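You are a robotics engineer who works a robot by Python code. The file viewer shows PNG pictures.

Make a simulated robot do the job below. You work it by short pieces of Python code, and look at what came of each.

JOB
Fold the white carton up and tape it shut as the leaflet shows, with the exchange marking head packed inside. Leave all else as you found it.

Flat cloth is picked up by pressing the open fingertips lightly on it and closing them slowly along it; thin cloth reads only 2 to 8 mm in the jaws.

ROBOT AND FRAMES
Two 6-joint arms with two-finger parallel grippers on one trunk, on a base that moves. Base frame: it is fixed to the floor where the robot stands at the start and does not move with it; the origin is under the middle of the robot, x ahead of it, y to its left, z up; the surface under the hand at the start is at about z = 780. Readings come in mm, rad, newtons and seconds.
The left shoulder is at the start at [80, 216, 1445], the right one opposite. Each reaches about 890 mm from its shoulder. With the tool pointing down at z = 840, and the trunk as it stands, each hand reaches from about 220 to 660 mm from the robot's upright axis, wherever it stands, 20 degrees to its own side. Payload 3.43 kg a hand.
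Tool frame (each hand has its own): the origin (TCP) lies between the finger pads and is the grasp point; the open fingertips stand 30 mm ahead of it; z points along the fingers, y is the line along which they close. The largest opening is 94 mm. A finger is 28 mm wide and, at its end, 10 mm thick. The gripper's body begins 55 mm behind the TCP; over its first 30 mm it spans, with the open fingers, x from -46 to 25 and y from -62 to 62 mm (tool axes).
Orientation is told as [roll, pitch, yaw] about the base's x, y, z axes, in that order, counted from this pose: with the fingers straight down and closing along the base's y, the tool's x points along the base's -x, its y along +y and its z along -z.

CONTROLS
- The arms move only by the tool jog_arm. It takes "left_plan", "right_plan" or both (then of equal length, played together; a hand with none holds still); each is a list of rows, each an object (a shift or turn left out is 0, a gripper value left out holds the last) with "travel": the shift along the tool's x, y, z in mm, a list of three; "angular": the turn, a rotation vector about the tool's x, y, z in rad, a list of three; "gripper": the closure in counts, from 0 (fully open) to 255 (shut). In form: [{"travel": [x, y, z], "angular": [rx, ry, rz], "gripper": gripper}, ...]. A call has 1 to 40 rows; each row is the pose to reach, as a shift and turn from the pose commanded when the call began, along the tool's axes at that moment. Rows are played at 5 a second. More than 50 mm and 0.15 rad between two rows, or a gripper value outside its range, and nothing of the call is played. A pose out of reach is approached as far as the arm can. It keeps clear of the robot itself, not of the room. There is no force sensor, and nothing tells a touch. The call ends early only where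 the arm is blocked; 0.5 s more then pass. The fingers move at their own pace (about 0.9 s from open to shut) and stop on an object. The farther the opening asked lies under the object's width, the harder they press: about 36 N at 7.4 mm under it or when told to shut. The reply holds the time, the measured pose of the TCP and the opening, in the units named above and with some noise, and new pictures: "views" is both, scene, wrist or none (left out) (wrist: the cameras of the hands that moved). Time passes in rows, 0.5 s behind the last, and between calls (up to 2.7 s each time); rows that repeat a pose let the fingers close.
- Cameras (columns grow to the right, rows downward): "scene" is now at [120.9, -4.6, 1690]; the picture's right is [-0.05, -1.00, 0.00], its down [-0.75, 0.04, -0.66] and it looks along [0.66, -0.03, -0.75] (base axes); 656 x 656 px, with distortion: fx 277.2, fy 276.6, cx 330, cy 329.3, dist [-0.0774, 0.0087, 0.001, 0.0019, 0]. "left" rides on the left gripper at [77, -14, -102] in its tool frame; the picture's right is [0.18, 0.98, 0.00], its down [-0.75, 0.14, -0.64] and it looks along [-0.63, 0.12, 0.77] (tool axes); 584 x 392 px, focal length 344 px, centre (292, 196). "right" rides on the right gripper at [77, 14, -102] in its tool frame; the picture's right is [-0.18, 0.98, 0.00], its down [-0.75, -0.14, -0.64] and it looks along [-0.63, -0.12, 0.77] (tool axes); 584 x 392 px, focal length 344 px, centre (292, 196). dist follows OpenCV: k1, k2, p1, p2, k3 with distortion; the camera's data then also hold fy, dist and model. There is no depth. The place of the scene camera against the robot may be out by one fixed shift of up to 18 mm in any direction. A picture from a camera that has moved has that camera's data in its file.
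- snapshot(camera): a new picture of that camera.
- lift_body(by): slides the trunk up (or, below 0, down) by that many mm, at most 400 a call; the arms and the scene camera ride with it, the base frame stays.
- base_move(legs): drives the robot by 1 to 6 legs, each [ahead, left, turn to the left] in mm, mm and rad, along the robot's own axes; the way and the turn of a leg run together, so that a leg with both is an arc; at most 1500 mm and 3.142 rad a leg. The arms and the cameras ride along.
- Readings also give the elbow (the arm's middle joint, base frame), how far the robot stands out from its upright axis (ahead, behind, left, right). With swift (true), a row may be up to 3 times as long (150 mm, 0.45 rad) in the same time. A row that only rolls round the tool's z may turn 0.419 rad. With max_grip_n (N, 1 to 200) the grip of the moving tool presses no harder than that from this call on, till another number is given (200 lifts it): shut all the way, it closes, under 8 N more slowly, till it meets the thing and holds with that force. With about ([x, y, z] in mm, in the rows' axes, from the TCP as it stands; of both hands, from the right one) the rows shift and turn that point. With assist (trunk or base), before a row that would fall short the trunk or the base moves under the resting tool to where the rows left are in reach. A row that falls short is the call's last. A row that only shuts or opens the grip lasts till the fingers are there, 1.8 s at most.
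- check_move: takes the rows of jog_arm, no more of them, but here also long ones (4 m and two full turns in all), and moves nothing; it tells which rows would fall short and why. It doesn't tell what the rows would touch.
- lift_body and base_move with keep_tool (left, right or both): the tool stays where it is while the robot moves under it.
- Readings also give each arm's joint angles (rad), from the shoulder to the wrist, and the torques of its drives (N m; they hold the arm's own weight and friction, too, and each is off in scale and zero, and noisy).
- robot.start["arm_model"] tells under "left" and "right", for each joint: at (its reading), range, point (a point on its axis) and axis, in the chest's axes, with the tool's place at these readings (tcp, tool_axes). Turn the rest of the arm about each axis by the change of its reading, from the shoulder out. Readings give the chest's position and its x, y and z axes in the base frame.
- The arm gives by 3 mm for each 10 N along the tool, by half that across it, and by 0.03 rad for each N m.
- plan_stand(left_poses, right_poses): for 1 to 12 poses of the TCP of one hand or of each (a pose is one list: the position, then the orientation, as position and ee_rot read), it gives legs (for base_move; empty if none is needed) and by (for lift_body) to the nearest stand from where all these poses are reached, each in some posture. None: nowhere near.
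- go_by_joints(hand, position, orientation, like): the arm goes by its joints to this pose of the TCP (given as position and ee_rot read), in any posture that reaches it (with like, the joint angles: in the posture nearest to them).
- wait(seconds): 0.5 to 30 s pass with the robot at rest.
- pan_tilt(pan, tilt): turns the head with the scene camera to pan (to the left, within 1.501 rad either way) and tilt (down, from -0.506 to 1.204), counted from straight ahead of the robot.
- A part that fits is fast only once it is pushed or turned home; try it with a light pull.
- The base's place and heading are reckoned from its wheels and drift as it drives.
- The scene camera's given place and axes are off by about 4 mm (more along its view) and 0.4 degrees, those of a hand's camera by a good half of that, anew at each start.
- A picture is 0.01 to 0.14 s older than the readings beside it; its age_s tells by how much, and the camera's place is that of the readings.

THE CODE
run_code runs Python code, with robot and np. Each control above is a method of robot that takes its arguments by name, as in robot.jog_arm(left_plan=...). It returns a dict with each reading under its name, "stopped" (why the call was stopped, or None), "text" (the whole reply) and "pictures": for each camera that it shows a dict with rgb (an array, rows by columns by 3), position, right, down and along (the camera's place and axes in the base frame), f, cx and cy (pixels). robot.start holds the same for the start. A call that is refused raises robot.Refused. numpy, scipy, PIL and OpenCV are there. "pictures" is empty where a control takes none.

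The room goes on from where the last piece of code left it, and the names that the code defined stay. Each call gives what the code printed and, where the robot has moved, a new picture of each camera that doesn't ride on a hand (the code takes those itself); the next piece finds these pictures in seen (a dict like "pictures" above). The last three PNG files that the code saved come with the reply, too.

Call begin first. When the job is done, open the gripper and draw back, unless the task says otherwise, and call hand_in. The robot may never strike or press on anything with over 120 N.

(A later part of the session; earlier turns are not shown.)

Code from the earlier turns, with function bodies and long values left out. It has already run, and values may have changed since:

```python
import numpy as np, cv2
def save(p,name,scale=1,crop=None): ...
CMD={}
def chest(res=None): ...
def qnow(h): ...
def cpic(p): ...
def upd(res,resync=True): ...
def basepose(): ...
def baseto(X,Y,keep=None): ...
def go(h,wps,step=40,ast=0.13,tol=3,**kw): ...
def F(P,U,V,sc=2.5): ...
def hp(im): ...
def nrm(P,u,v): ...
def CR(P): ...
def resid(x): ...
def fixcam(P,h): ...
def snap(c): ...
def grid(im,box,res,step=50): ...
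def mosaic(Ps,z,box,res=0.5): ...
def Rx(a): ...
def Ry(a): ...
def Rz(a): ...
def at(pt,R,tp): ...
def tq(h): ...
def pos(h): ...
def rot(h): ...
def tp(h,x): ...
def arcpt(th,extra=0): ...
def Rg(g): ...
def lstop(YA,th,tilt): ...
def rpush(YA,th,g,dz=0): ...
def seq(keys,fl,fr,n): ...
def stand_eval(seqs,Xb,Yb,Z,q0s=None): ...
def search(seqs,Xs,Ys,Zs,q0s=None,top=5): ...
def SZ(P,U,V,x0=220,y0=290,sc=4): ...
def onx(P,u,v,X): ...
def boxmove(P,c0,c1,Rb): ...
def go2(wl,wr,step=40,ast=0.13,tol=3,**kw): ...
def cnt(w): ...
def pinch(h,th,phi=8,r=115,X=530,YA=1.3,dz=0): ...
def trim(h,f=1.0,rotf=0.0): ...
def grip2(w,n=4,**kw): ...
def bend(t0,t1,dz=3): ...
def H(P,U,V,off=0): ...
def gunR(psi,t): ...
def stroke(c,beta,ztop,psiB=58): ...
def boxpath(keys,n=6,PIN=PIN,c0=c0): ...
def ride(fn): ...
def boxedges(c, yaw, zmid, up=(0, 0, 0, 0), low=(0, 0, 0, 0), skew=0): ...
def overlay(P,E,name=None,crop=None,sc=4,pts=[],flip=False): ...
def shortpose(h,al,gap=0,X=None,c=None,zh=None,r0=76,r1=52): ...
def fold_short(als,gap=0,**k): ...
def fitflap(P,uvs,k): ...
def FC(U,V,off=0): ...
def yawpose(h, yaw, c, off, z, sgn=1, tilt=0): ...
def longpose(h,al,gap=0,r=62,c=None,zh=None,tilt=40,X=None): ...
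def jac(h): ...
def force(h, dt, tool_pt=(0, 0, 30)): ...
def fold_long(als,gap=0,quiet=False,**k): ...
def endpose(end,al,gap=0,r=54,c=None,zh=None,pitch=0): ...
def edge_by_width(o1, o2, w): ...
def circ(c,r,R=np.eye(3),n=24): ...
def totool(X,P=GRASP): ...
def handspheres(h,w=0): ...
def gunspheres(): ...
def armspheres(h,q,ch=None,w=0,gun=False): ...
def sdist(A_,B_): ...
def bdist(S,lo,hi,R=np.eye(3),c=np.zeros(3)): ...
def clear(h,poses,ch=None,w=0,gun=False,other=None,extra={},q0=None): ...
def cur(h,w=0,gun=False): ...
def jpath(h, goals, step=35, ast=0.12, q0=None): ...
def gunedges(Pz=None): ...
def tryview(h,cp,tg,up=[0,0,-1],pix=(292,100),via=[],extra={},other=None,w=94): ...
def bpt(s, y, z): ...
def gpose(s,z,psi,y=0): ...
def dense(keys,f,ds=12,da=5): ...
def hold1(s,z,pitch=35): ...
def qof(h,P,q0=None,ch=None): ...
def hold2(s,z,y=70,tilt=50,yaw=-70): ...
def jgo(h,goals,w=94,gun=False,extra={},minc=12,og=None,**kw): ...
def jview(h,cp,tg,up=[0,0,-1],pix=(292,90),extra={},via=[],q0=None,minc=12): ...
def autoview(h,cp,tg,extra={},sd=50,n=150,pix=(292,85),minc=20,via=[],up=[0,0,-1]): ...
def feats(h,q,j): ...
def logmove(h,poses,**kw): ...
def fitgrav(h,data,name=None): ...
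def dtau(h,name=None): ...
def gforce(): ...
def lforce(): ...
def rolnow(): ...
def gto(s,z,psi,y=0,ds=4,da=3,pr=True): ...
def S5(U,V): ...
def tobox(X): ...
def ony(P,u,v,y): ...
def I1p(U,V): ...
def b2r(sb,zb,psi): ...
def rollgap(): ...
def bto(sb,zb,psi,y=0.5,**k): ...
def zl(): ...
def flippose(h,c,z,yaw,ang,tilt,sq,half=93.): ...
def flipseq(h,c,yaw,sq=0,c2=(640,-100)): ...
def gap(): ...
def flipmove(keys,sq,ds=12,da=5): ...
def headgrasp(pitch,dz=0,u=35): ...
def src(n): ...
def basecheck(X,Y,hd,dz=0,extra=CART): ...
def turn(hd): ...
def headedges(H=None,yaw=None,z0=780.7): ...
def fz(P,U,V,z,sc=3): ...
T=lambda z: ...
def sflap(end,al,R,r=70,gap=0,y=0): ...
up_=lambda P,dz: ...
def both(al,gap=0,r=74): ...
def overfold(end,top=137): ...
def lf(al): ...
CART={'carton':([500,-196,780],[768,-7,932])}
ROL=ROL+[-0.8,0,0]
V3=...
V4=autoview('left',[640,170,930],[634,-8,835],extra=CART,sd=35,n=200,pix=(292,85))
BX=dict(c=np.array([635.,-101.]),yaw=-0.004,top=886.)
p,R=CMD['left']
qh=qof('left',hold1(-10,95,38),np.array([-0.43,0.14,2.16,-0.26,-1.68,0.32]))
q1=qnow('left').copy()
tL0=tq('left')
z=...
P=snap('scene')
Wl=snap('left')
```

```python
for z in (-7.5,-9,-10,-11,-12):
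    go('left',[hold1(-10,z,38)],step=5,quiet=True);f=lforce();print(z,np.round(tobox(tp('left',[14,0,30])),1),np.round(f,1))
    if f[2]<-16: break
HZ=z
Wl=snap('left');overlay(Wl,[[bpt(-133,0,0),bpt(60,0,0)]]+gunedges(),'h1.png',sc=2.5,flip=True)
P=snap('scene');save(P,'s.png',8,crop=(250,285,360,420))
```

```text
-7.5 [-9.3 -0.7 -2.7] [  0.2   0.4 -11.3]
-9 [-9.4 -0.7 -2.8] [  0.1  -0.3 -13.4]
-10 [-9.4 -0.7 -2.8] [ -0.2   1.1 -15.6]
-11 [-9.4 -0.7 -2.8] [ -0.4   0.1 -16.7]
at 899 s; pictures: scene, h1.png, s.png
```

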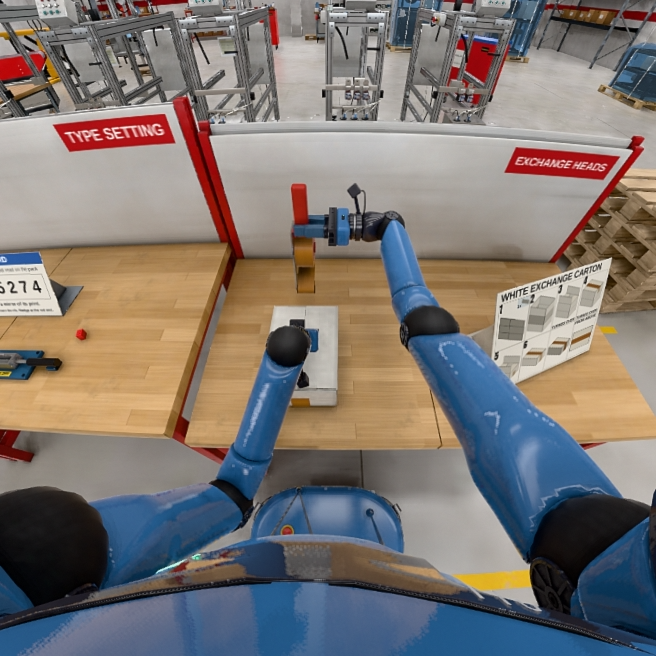

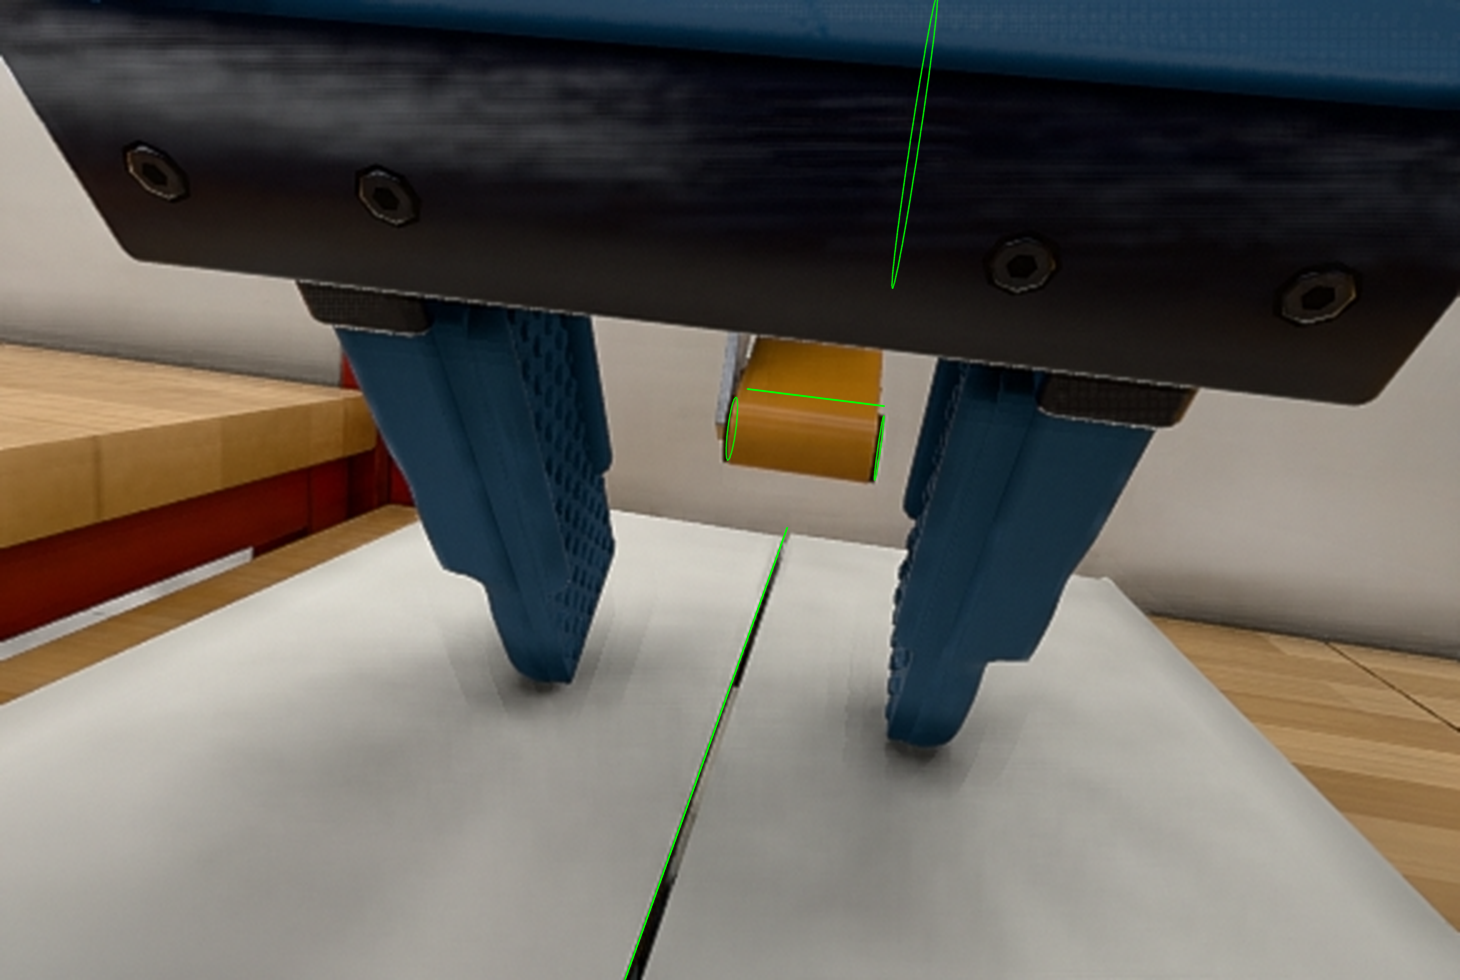

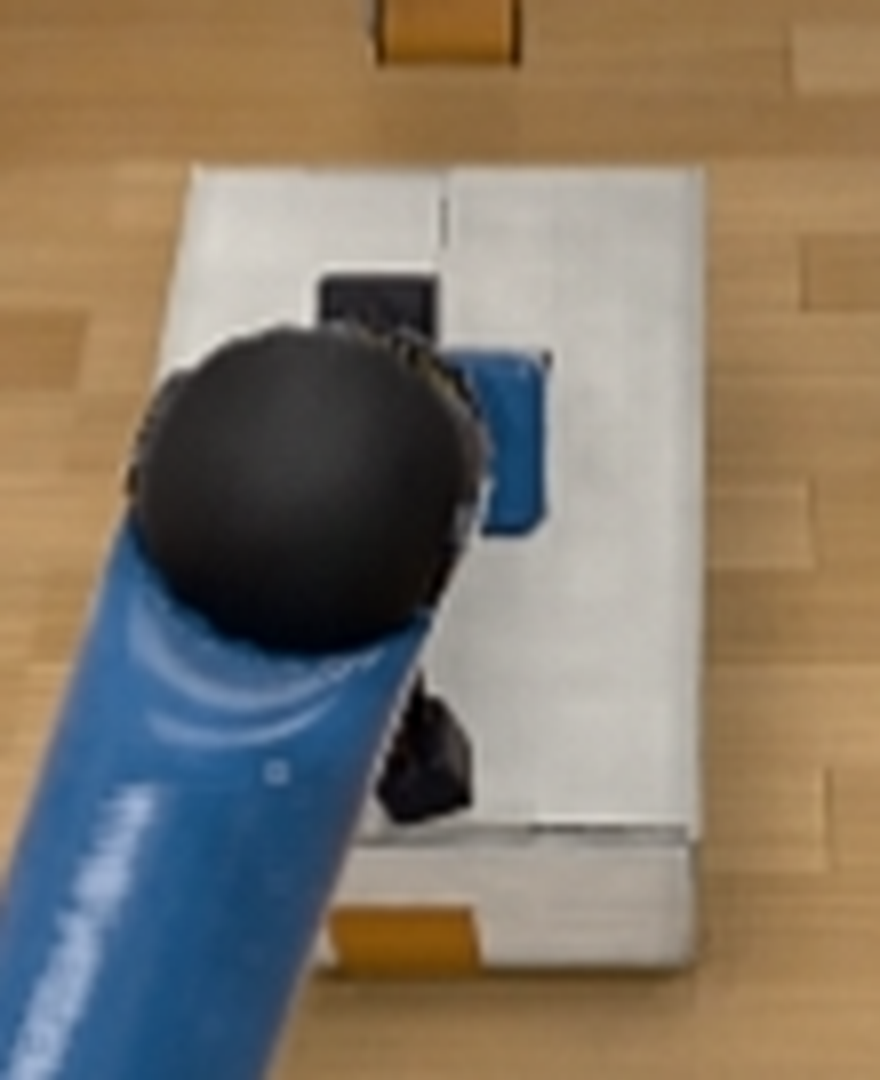

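```python
tL0_keep=tL0
BX['top']=885.;HZ=-10
gto(-165,20,0,0,ds=10);trim('right',0.6);gto(-165,-45,0,0,ds=10)
for s_ in (-153,-149,-146,-144,-142,-140.5,-139,-138):
    f=gto(s_,-45,0,0,ds=2)
    if f[0]>4.8: break
Wl=snap('left');save(np.rot90(Wl['rgb'],2).copy(),'h1.png',2)
```

```text
(-165, 20, 0, 0) roller [-166.3    0.1   21.3] F(s,y,z) [-0.2  0.1 -0.2] w 26.2 L [ -0.7  -0.5 -16.8]
(-165, -45, 0, 0) roller [-164.6    0.4  -45.7] F(s,y,z) [-0.3  0.4 -0.3] w 26.2 L [  0.1  -0.7 -16.9]
(-153, -45, 0, 0) roller [-153.1   -0.6  -44.2] F(s,y,z) [-0.  -0.1 -0.2] w 26.2 L [  0.4  -0.9 -17.6]
(-149, -45, 0, 0) roller [-148.4    0.5  -45.1] F(s,y,z) [-0.1 -0.2 -0.2] w 26.2 L [ -0.2  -0.7 -17.1]
(-146, -45, 0, 0) roller [-149.     0.9  -45.2] F(s,y,z) [ 1.6  0.4 -0.7] w 26.2 L [ -0.9  -0.3 -16.2]
(-144, -45, 0, 0) roller [-147.9    0.7  -44.7] F(s,y,z) [ 3.2 -0.6 -0.2] w 26.2 L [  0.2  -0.5 -16.8]
(-142, -45, 0, 0) roller [-148.     0.6  -44.8] F(s,y,z) [ 4.  -0.3 -0.6] w 26.5 L [  0.4  -0.6 -17.6]
(-140.5, -45, 0, 0) roller [-147.     0.3  -45.9] F(s,y,z) [ 4.6 -0.9  0. ] w 26.5 L [  0.3  -0.6 -17.5]
(-139, -45, 0, 0) roller [-146.4    0.1  -45.1] F(s,y,z) [ 5.3 -0.  -0. ] w 26.5 L [  1.   -0.9 -17.7]
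at 908 s; pictures: scene, h1.png
```

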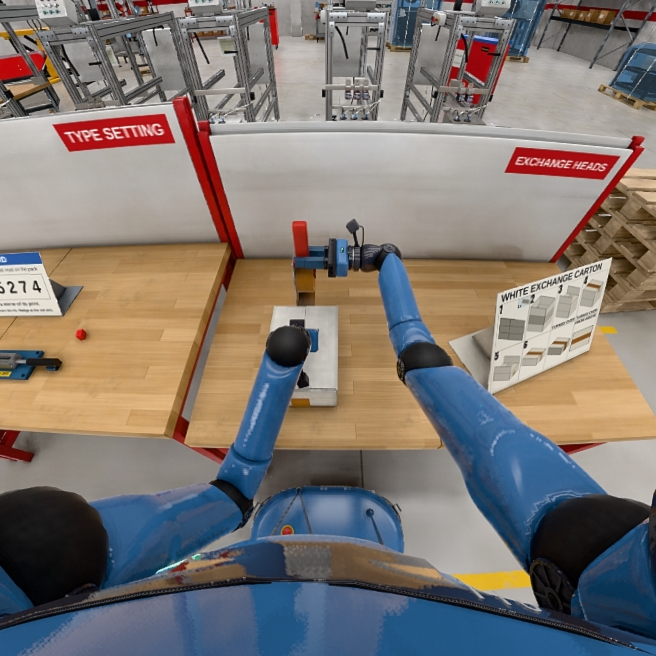

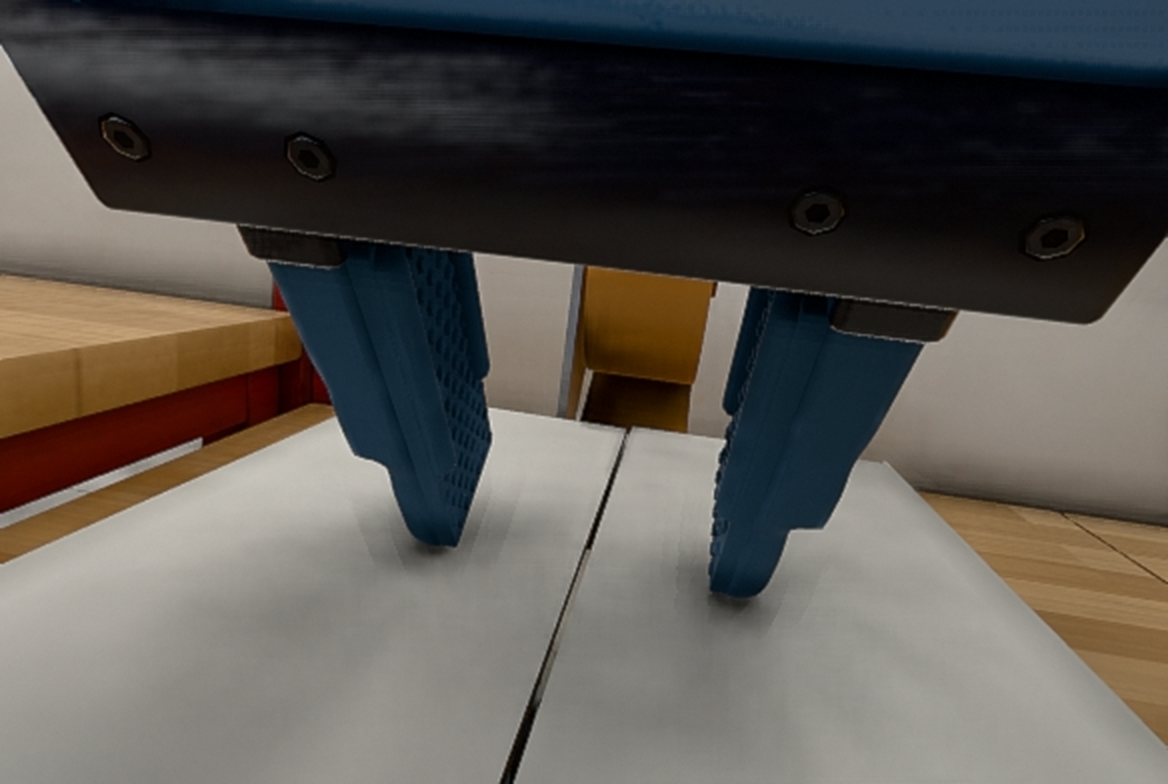

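```python
for k in ((-139.5,-35),(-140,-22),(-140,-10),(-140,-3),(-139.5,3),(-137,7),(-133,9.5),(-128,10),(-122,9.5)):
    f=gto(k[0],k[1],0,0,ds=3)
    if np.linalg.norm(f)>16: break
Wl=snap('left');save(np.rot90(Wl['rgb'],2).copy(),'h1.png',2.5)
```

```text
(-139.5, -35, 0, 0) roller [-147.2    0.3  -35.4] F(s,y,z) [ 5.  -0.4  0.5] w 26.5 L [  0.5  -0.3 -17.4]
(-140, -22, 0, 0) roller [-146.7    0.9  -23.8] F(s,y,z) [ 4.3 -0.   0.6] w 26.5 L [  0.4  -0.5 -17.4]
(-140, -10, 0, 0) roller [-146.7   -0.1  -11.1] F(s,y,z) [ 5.  -0.5  0.6] w 26.5 L [  0.2  -0.7 -17.1]
(-140, -3, 0, 0) roller [-146.2    0.1   -5.5] F(s,y,z) [ 4.5 -0.5  0. ] w 26.5 L [  0.8  -0.4 -17.3]
(-139.5, 3, 0, 0) roller [-144.5    1.3    2.1] F(s,y,z) [ 3.3 -0.2 -1.6] w 26.5 L [  1.3  -0.7 -18.3]
(-137, 7, 0, 0) roller [-139.3   -0.7    6.4] F(s,y,z) [ 2.7 -0.4 -0.9] w 26.5 L [ -1.1  -0.3 -16.3]
(-133, 9.5, 0, 0) roller [-137.8   -0.3    9.1] F(s,y,z) [ 3.7 -0.3 -3.4] w 26.5 L [  1.   -0.5 -17.5]
(-128, 10, 0, 0) roller [-127.8    0.5   12.4] F(s,y,z) [ 1.1  0.2 -7.2] w 26.5 L [ -1.5  -0.6 -16. ]
(-122, 9.5, 0, 0) roller [-121.1    1.    13.1] F(s,y,z) [ 0.8 -0.1 -7.9] w 26.5 L [ -2.1  -0.1 -16. ]
at 916 s; pictures: scene, h1.png
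```

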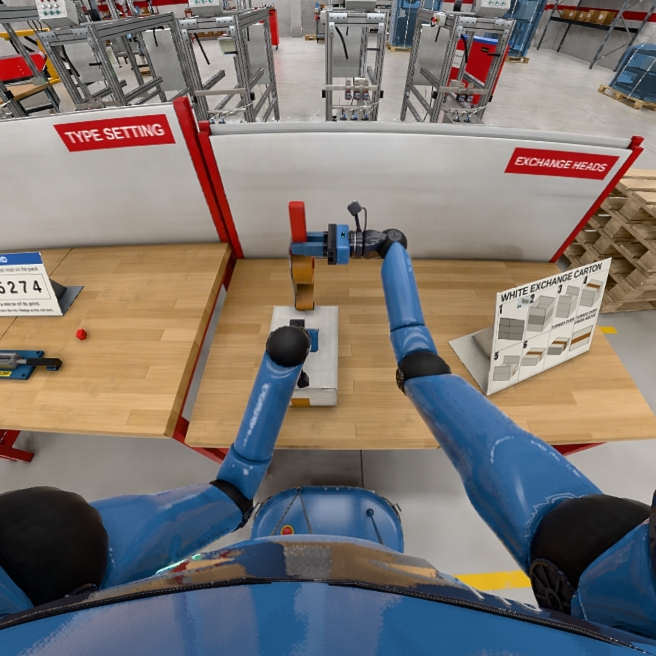

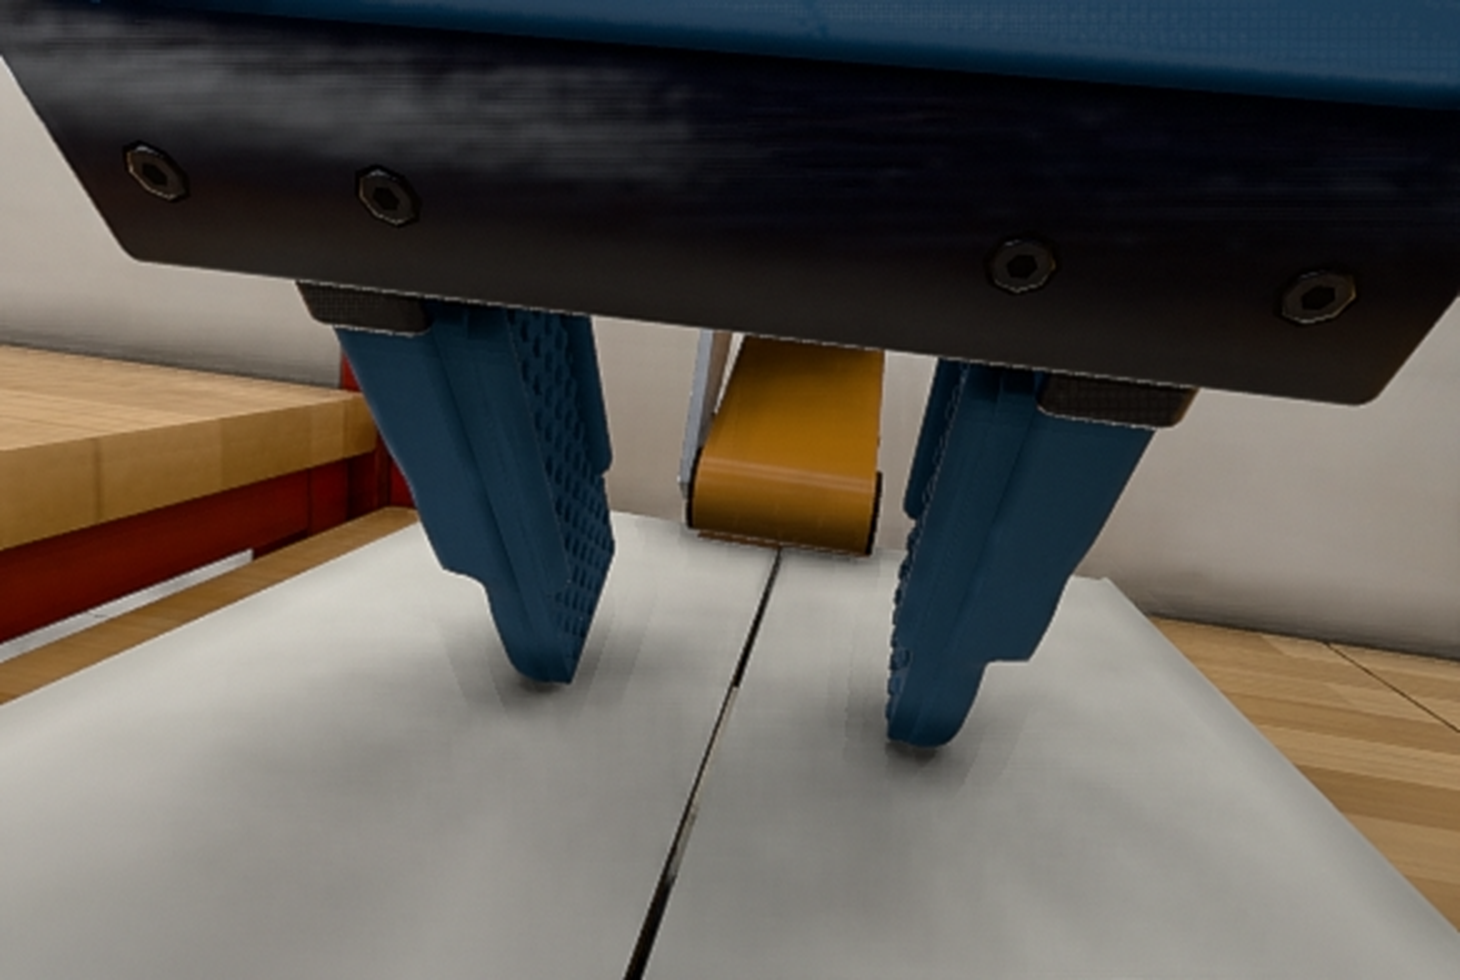

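```python
zc=9.5
for s_ in (-108,-92,-76,-64,-56):
    f=gto(s_,round(zc,1),0,0,ds=3);zc+=np.clip((-f[2]-8)*0.25,-0.6,0.6)
Wl=snap('left');save(np.rot90(Wl['rgb'],2).copy(),'h1.png',2.5)
P=snap('scene');save(P,'s.png',8,crop=(250,260,360,420))
print(sdist(cur('left',50),cur('right',26,True)))
```

```text
(-108, 9.5, 0, 0) roller [-107.2    0.6   12.3] F(s,y,z) [ 0.8  0.1 -7.8] w 26.4 L [ -1.1  -0.6 -16.4]
(-92, np.float64(9.5), 0, 0) roller [-92.9   1.4  12.9] F(s,y,z) [ 1.1 -0.2 -8.7] w 26.4 L [ -2.6  -0.7 -15. ]
(-76, np.float64(9.6), 0, 0) roller [-76.    1.3  12.2] F(s,y,z) [ 1.1  0.  -7.6] w 26.4 L [ -2.4  -0.6 -15. ]
(-64, np.float64(9.5), 0, 0) roller [-62.9   0.1  13.4] F(s,y,z) [ 0.9  0.4 -7.9] w 26.4 L [ -0.9  -0.5 -16.3]
(-56, np.float64(9.5), 0, 0) roller [-54.8   0.7  12.5] F(s,y,z) [ 1.   0.6 -8.6] w 26.4 L [ -1.7  -0.7 -15.4]
19.711355504096794
at 923 s; pictures: scene, h1.png, s.png
```

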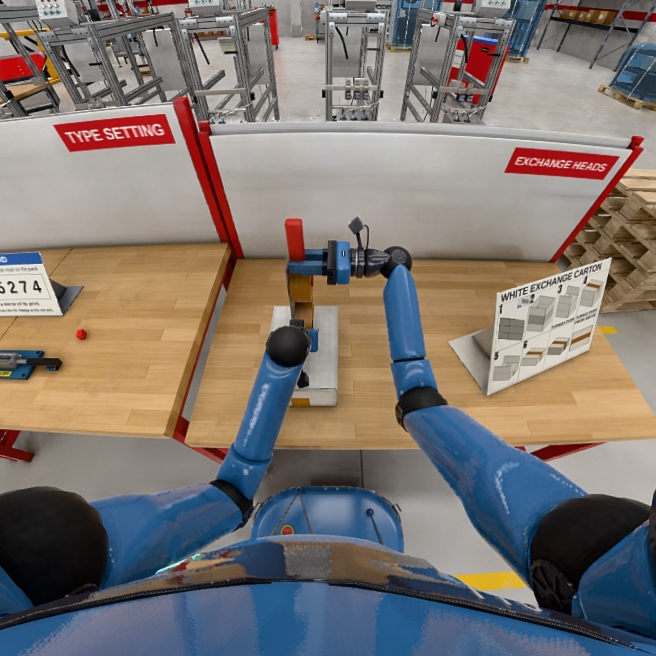

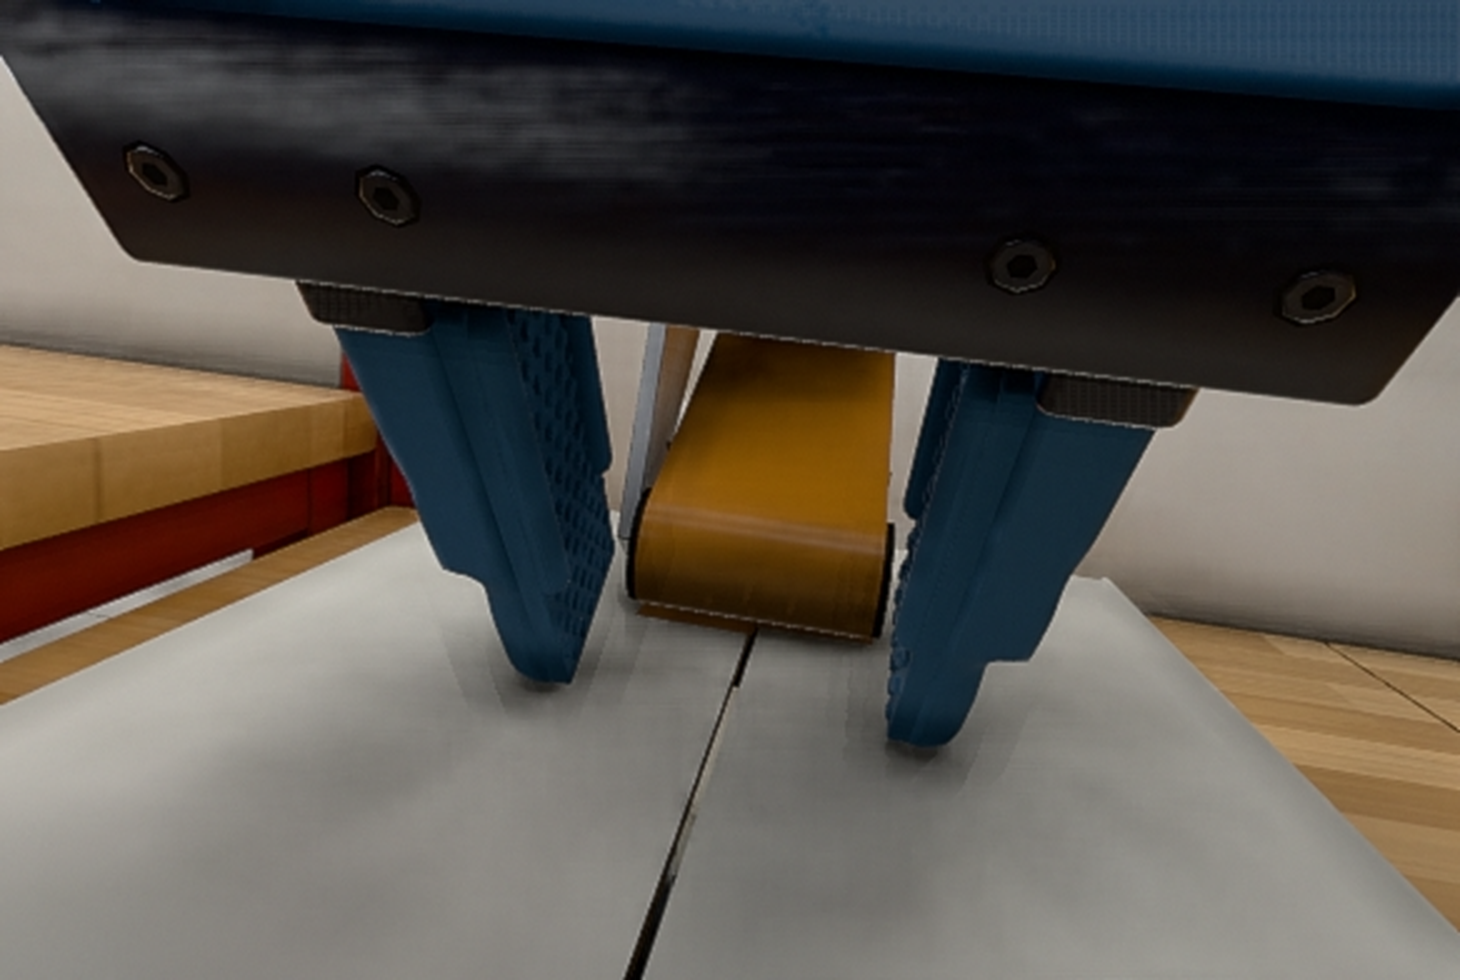

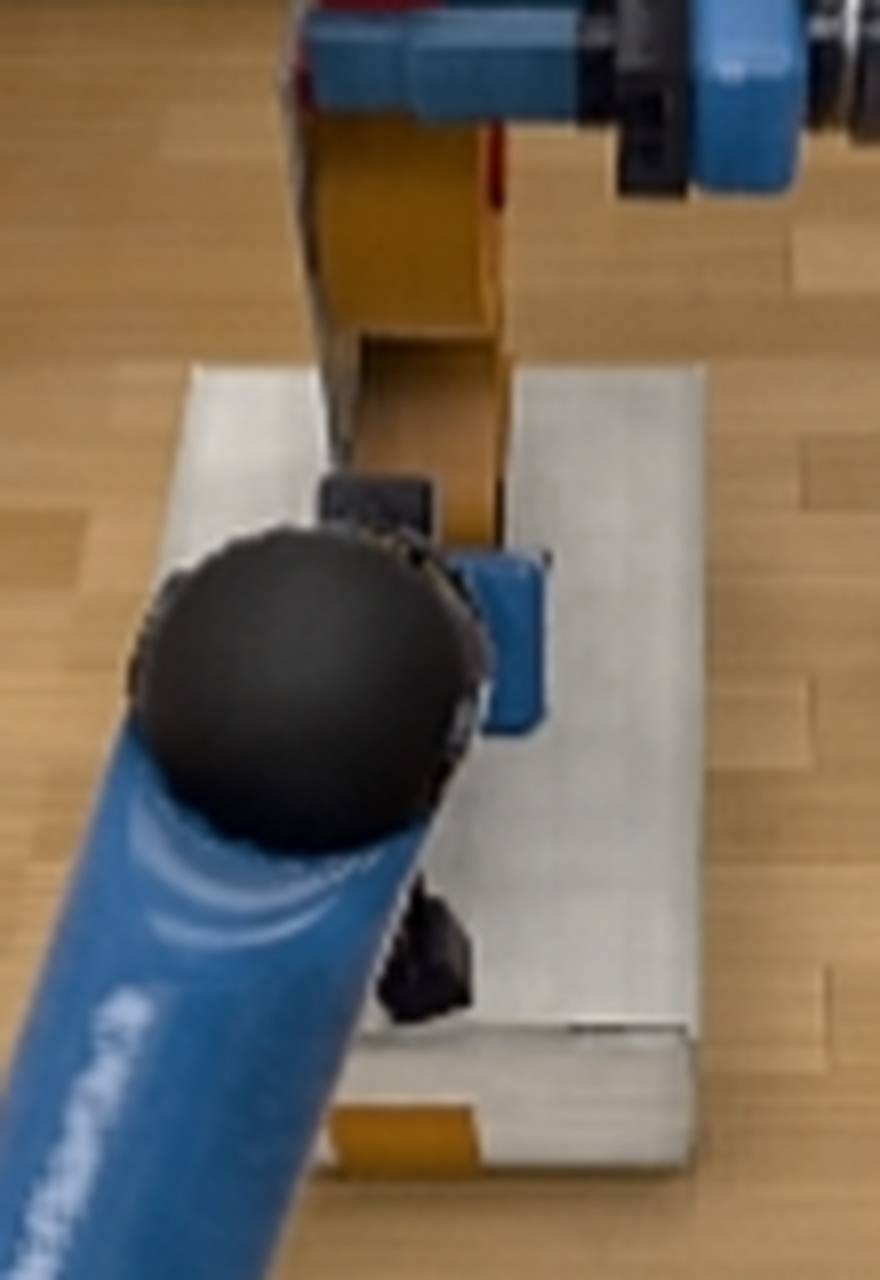

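```python
go('left',[hold1(-10,-2,38),hold1(-8,6,38)],step=3,quiet=True);print(np.round(gforce(),1))
Wl=snap('left');i1=np.rot90(Wl['rgb'],2).copy()
go('left',[hold1(15,35,38)],step=10,quiet=True)
CART={'carton':([500,-196,780],[770,-7,888])}
ql=qof('left',hold2(40,70,150),np.array([0.22,0.31,1.8,0.9,-1.82,-1.07]));print(ql)
p,R=CMD['left']
jgo('left',[(p+[0,90,20],R),ql],extra=CART,minc=15)
Wl=snap('left');save(np.hstack([i1,np.rot90(Wl['rgb'],2)]),'h1.png',1.6)
P=snap('scene');save(P,'s.png',8,crop=(250,260,360,420));print(np.round(gforce(),1))
```

```text
[ -0.7  -0.1 -10.2]
ik fail left 21.171770810159664 0.10335819344745831
[ 0.438  0.258  2.107  1.093 -2.007 -0.948]
 left p=[607.946  63.255 995.1  ] rpy=[ 0.092 -0.934 -1.234] w=49.6 err=[-1.137  1.02  -0.705] aerr=[-0.    -0.003 -0.   ] q=[0.442, 0.258, 0.0, 2.105, 1.096, -2.007, -0.955]
[ -0.6   0.9 -11. ]
at 930 s; pictures: scene, h1.png, s.png
```

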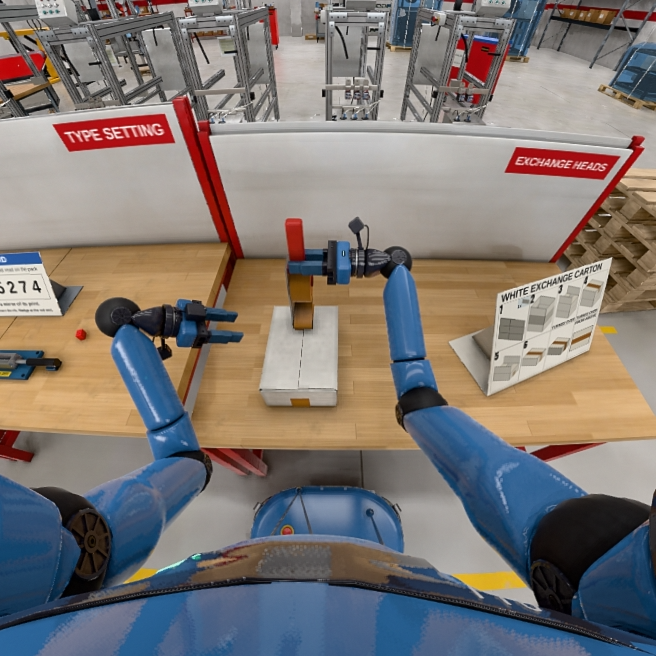

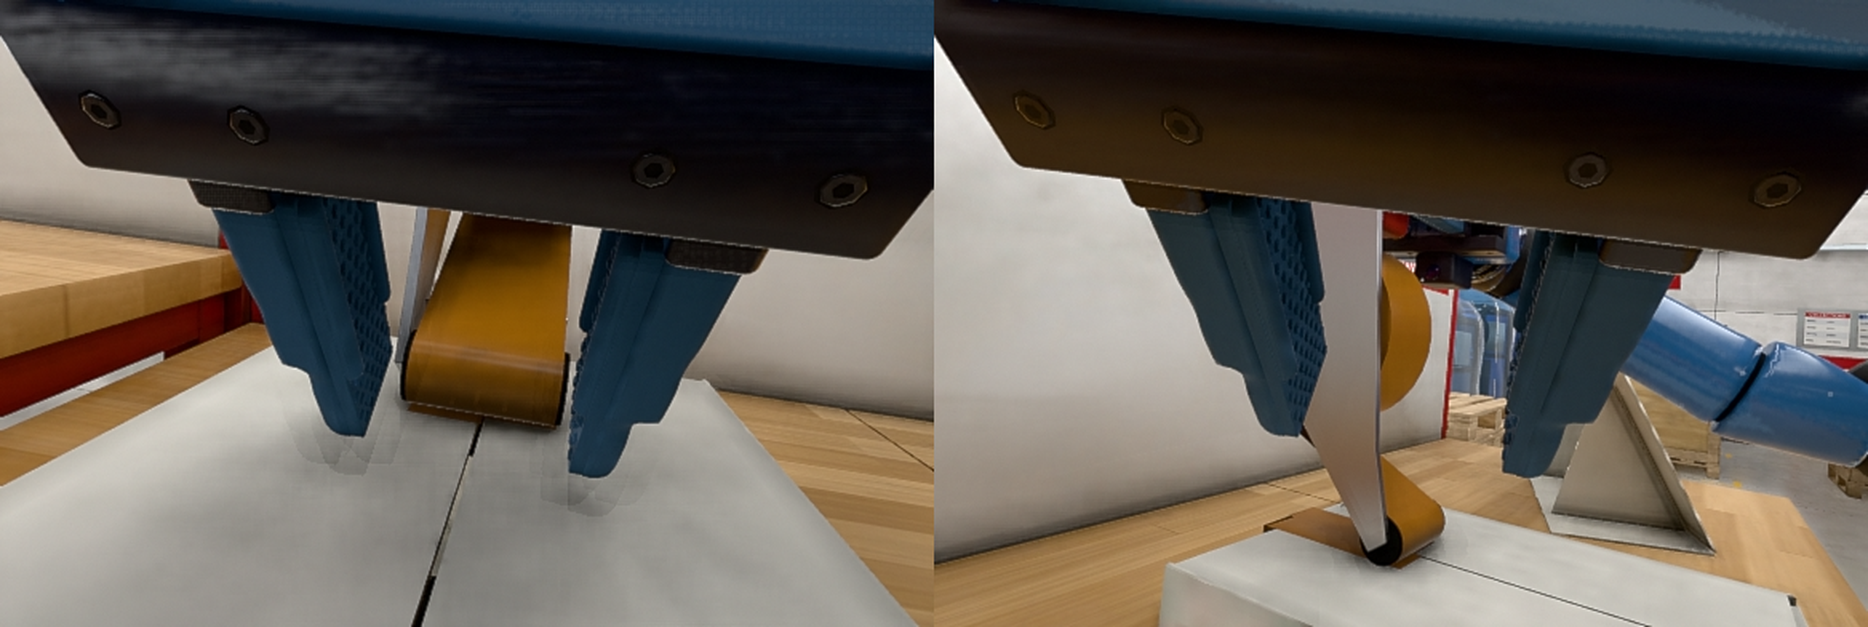

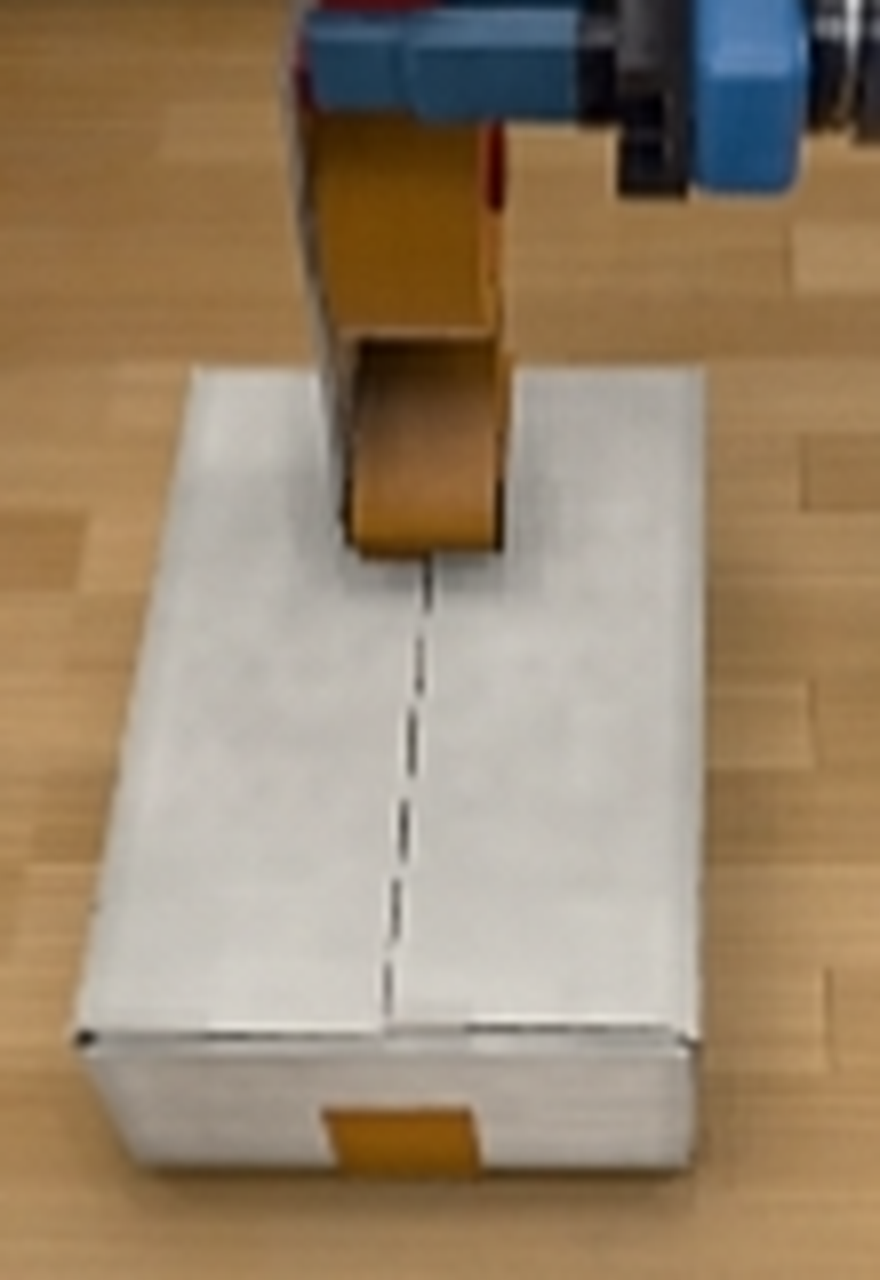

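```python
zc=9.6
for s_ in (-40,-25,-10,5):
    f=gto(s_,round(zc,1),0,-0.5,ds=3);zc+=np.clip((-f[2]-9.5)*0.25,-0.6,0.6)
gto(5,17,0,-0.5,ds=2)
Wl=snap('left');i1=np.rot90(Wl['rgb'],2).copy();before=tp('right',ROL);cR=CMD['right']
res=baseto(0,-185,'right');print(res['stopped']);upd(robot.wait(seconds=1.0))
print(before,tp('right',ROL),CMD['right'][0]-cR[0],np.round(gforce(),1),basepose(),chest()[0])
P=snap('scene');overlay(P,boxedges(BX['c'],BX['yaw'],833,(96,96,90,90),None)+gunedges(),'s.png',crop=(235,230,375,390),sc=7)
Wl=snap('left');save(np.hstack([i1,np.rot90(Wl['rgb'],2)]),'h1.png',1.6)
```

```text
(-40, 9.6, 0, -0.5) roller [-39.    1.5  13.6] F(s,y,z) [  0.9  -0.2 -10.2] w 26.4 L [-1.8 -2.6  2.1]
(-25, np.float64(9.8), 0, -0.5) roller [-25.2  -0.2  11. ] F(s,y,z) [  0.8  -0.  -11. ] w 26.4 L [-1.9 -2.1  2.6]
(-10, np.float64(10.1), 0, -0.5) roller [-9.1  0.9 13.1] F(s,y,z) [  1.1   0.6 -11.9] w 26.4 L [-2.1 -2.1  2.4]
(5, np.float64(10.7), 0, -0.5) roller [ 4.9  0.4 12. ] F(s,y,z) [ 0.7 -0.5 -8.3] w 26.4 L [-2.  -2.1  2.4]
(5, 17, 0, -0.5) roller [ 4.4 -1.1 17.1] F(s,y,z) [-0.2  0.6 -0.3] w 26.4 L [-1.6 -2.6  2.3]
chest [   2.745 -187.526 1257.7  ] heading 0.01100000000000001
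None
chest [   2.506 -188.706 1258.   ] heading 0.01100000000000001
[ 630.562 -102.064  902.107] [ 631.    -100.058  902.051] [0.996 1.377 0.05 ] [ 0.1 -0.1 -0.2] (array([   2.937, -187.582]), 0.01100000000000001) [   2.506 -188.706 1258.   ]
at 941 s; pictures: scene, s.png, h1.png
```

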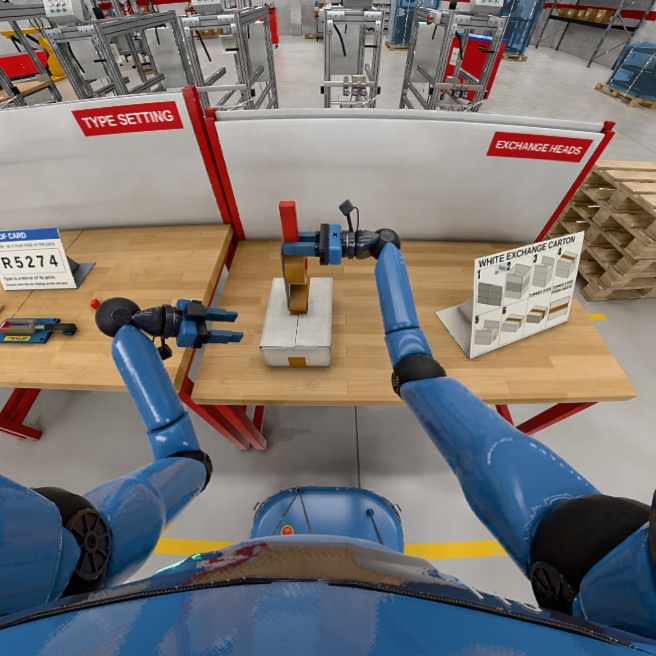

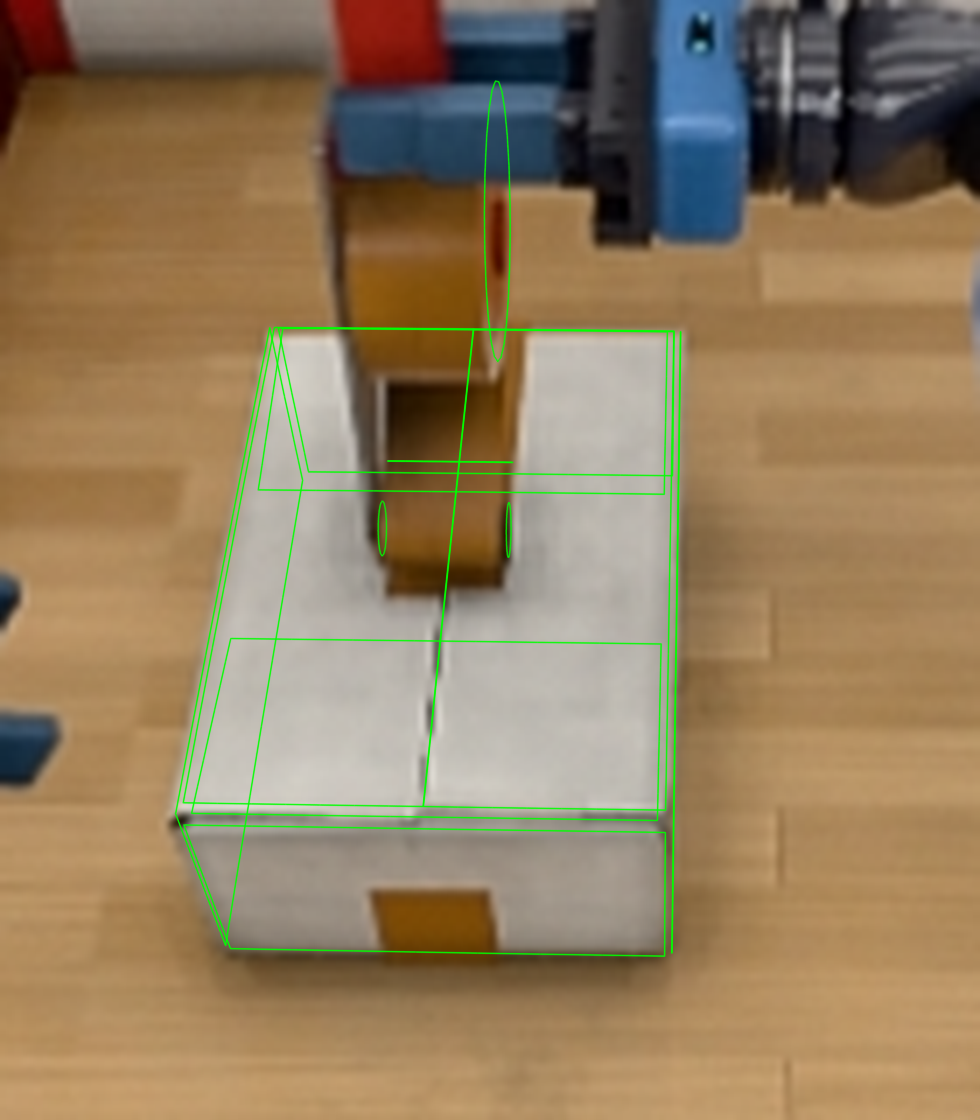

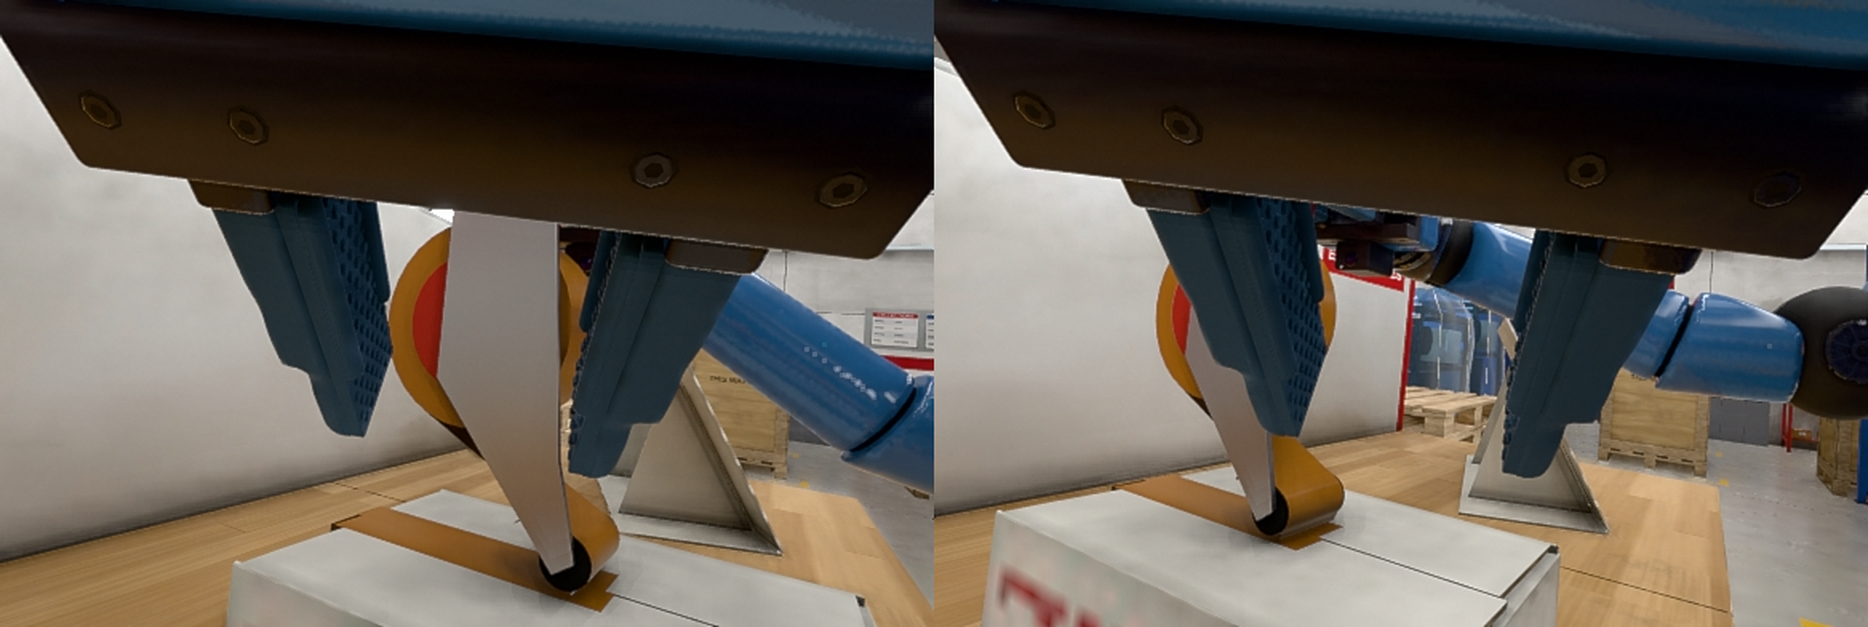

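```python
trim('right',0.7);gto(3,15,0,-0.3,ds=2)
zc=10.4;f=gto(3,zc,0,-0.3,ds=2)
for s_ in (18,34,50,66,82,98,110,120):
    zc+=np.clip((-f[2]-9)*0.25,-0.7,0.7);f=gto(s_,round(zc,1),0,-0.3,ds=3)
Wl=snap('left');overlay(Wl,boxedges(BX['c'],BX['yaw'],833,(96,96,90,90),None)+gunedges(),'h1.png',sc=2.5,flip=True)
P=snap('scene');overlay(P,boxedges(BX['c'],BX['yaw'],833,(96,96,90,90),None)+gunedges(),'s.png',crop=(235,230,375,390),sc=7);
```

```text
(3, 15, 0, -0.3) roller [ 3.3 -0.5 14.7] F(s,y,z) [-0.3  0.4 -0.4] w 26.4 L [-2.1 -1.9  2.7]
(3, 10.4, 0, -0.3) roller [ 3.7  0.6 12.9] F(s,y,z) [ 0.4  0.7 -6.2] w 26.4 L [-1.3 -3.   1.8]
(18, np.float64(9.7), 0, -0.3) roller [20.5  1.5 12.3] F(s,y,z) [ 0.8 -0.6 -9.6] w 26.4 L [-2.5 -1.4  3.3]
(34, np.float64(9.9), 0, -0.3) roller [34.5  0.8 11.6] F(s,y,z) [ 0.9  0.3 -9.9] w 26.4 L [-2.  -2.4  2.5]
(50, np.float64(10.1), 0, -0.3) roller [50.2  0.5 13. ] F(s,y,z) [  0.9  -0.1 -10.3] w 26.4 L [-2.1 -2.3  2.3]
(66, np.float64(10.4), 0, -0.3) roller [66.1  0.2 12.8] F(s,y,z) [ 0.7 -0.2 -7.4] w 26.4 L [-2.1 -2.   2.9]
(82, np.float64(10.0), 0, -0.3) roller [83.2  0.2 12.4] F(s,y,z) [ 0.8 -0.5 -9.6] w 26.4 L [-1.9 -1.8  2.7]
(98, np.float64(10.1), 0, -0.3) roller [99.1  1.4 12.5] F(s,y,z) [ 0.8  0.  -8.6] w 26.4 L [-1.8 -2.4  2.6]
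(110, np.float64(10.0), 0, -0.3) roller [110.    0.5  12.2] F(s,y,z) [  1.   -0.3 -10.3] w 26.4 L [-1.9 -2.7  2. ]
(120, np.float64(10.4), 0, -0.3) roller [120.4  -0.1  12.5] F(s,y,z) [ 1.   0.7 -8.7] w 26.4 L [-1.9 -2.3  2.2]
at 955 s; pictures: scene, h1.png, s.png
```

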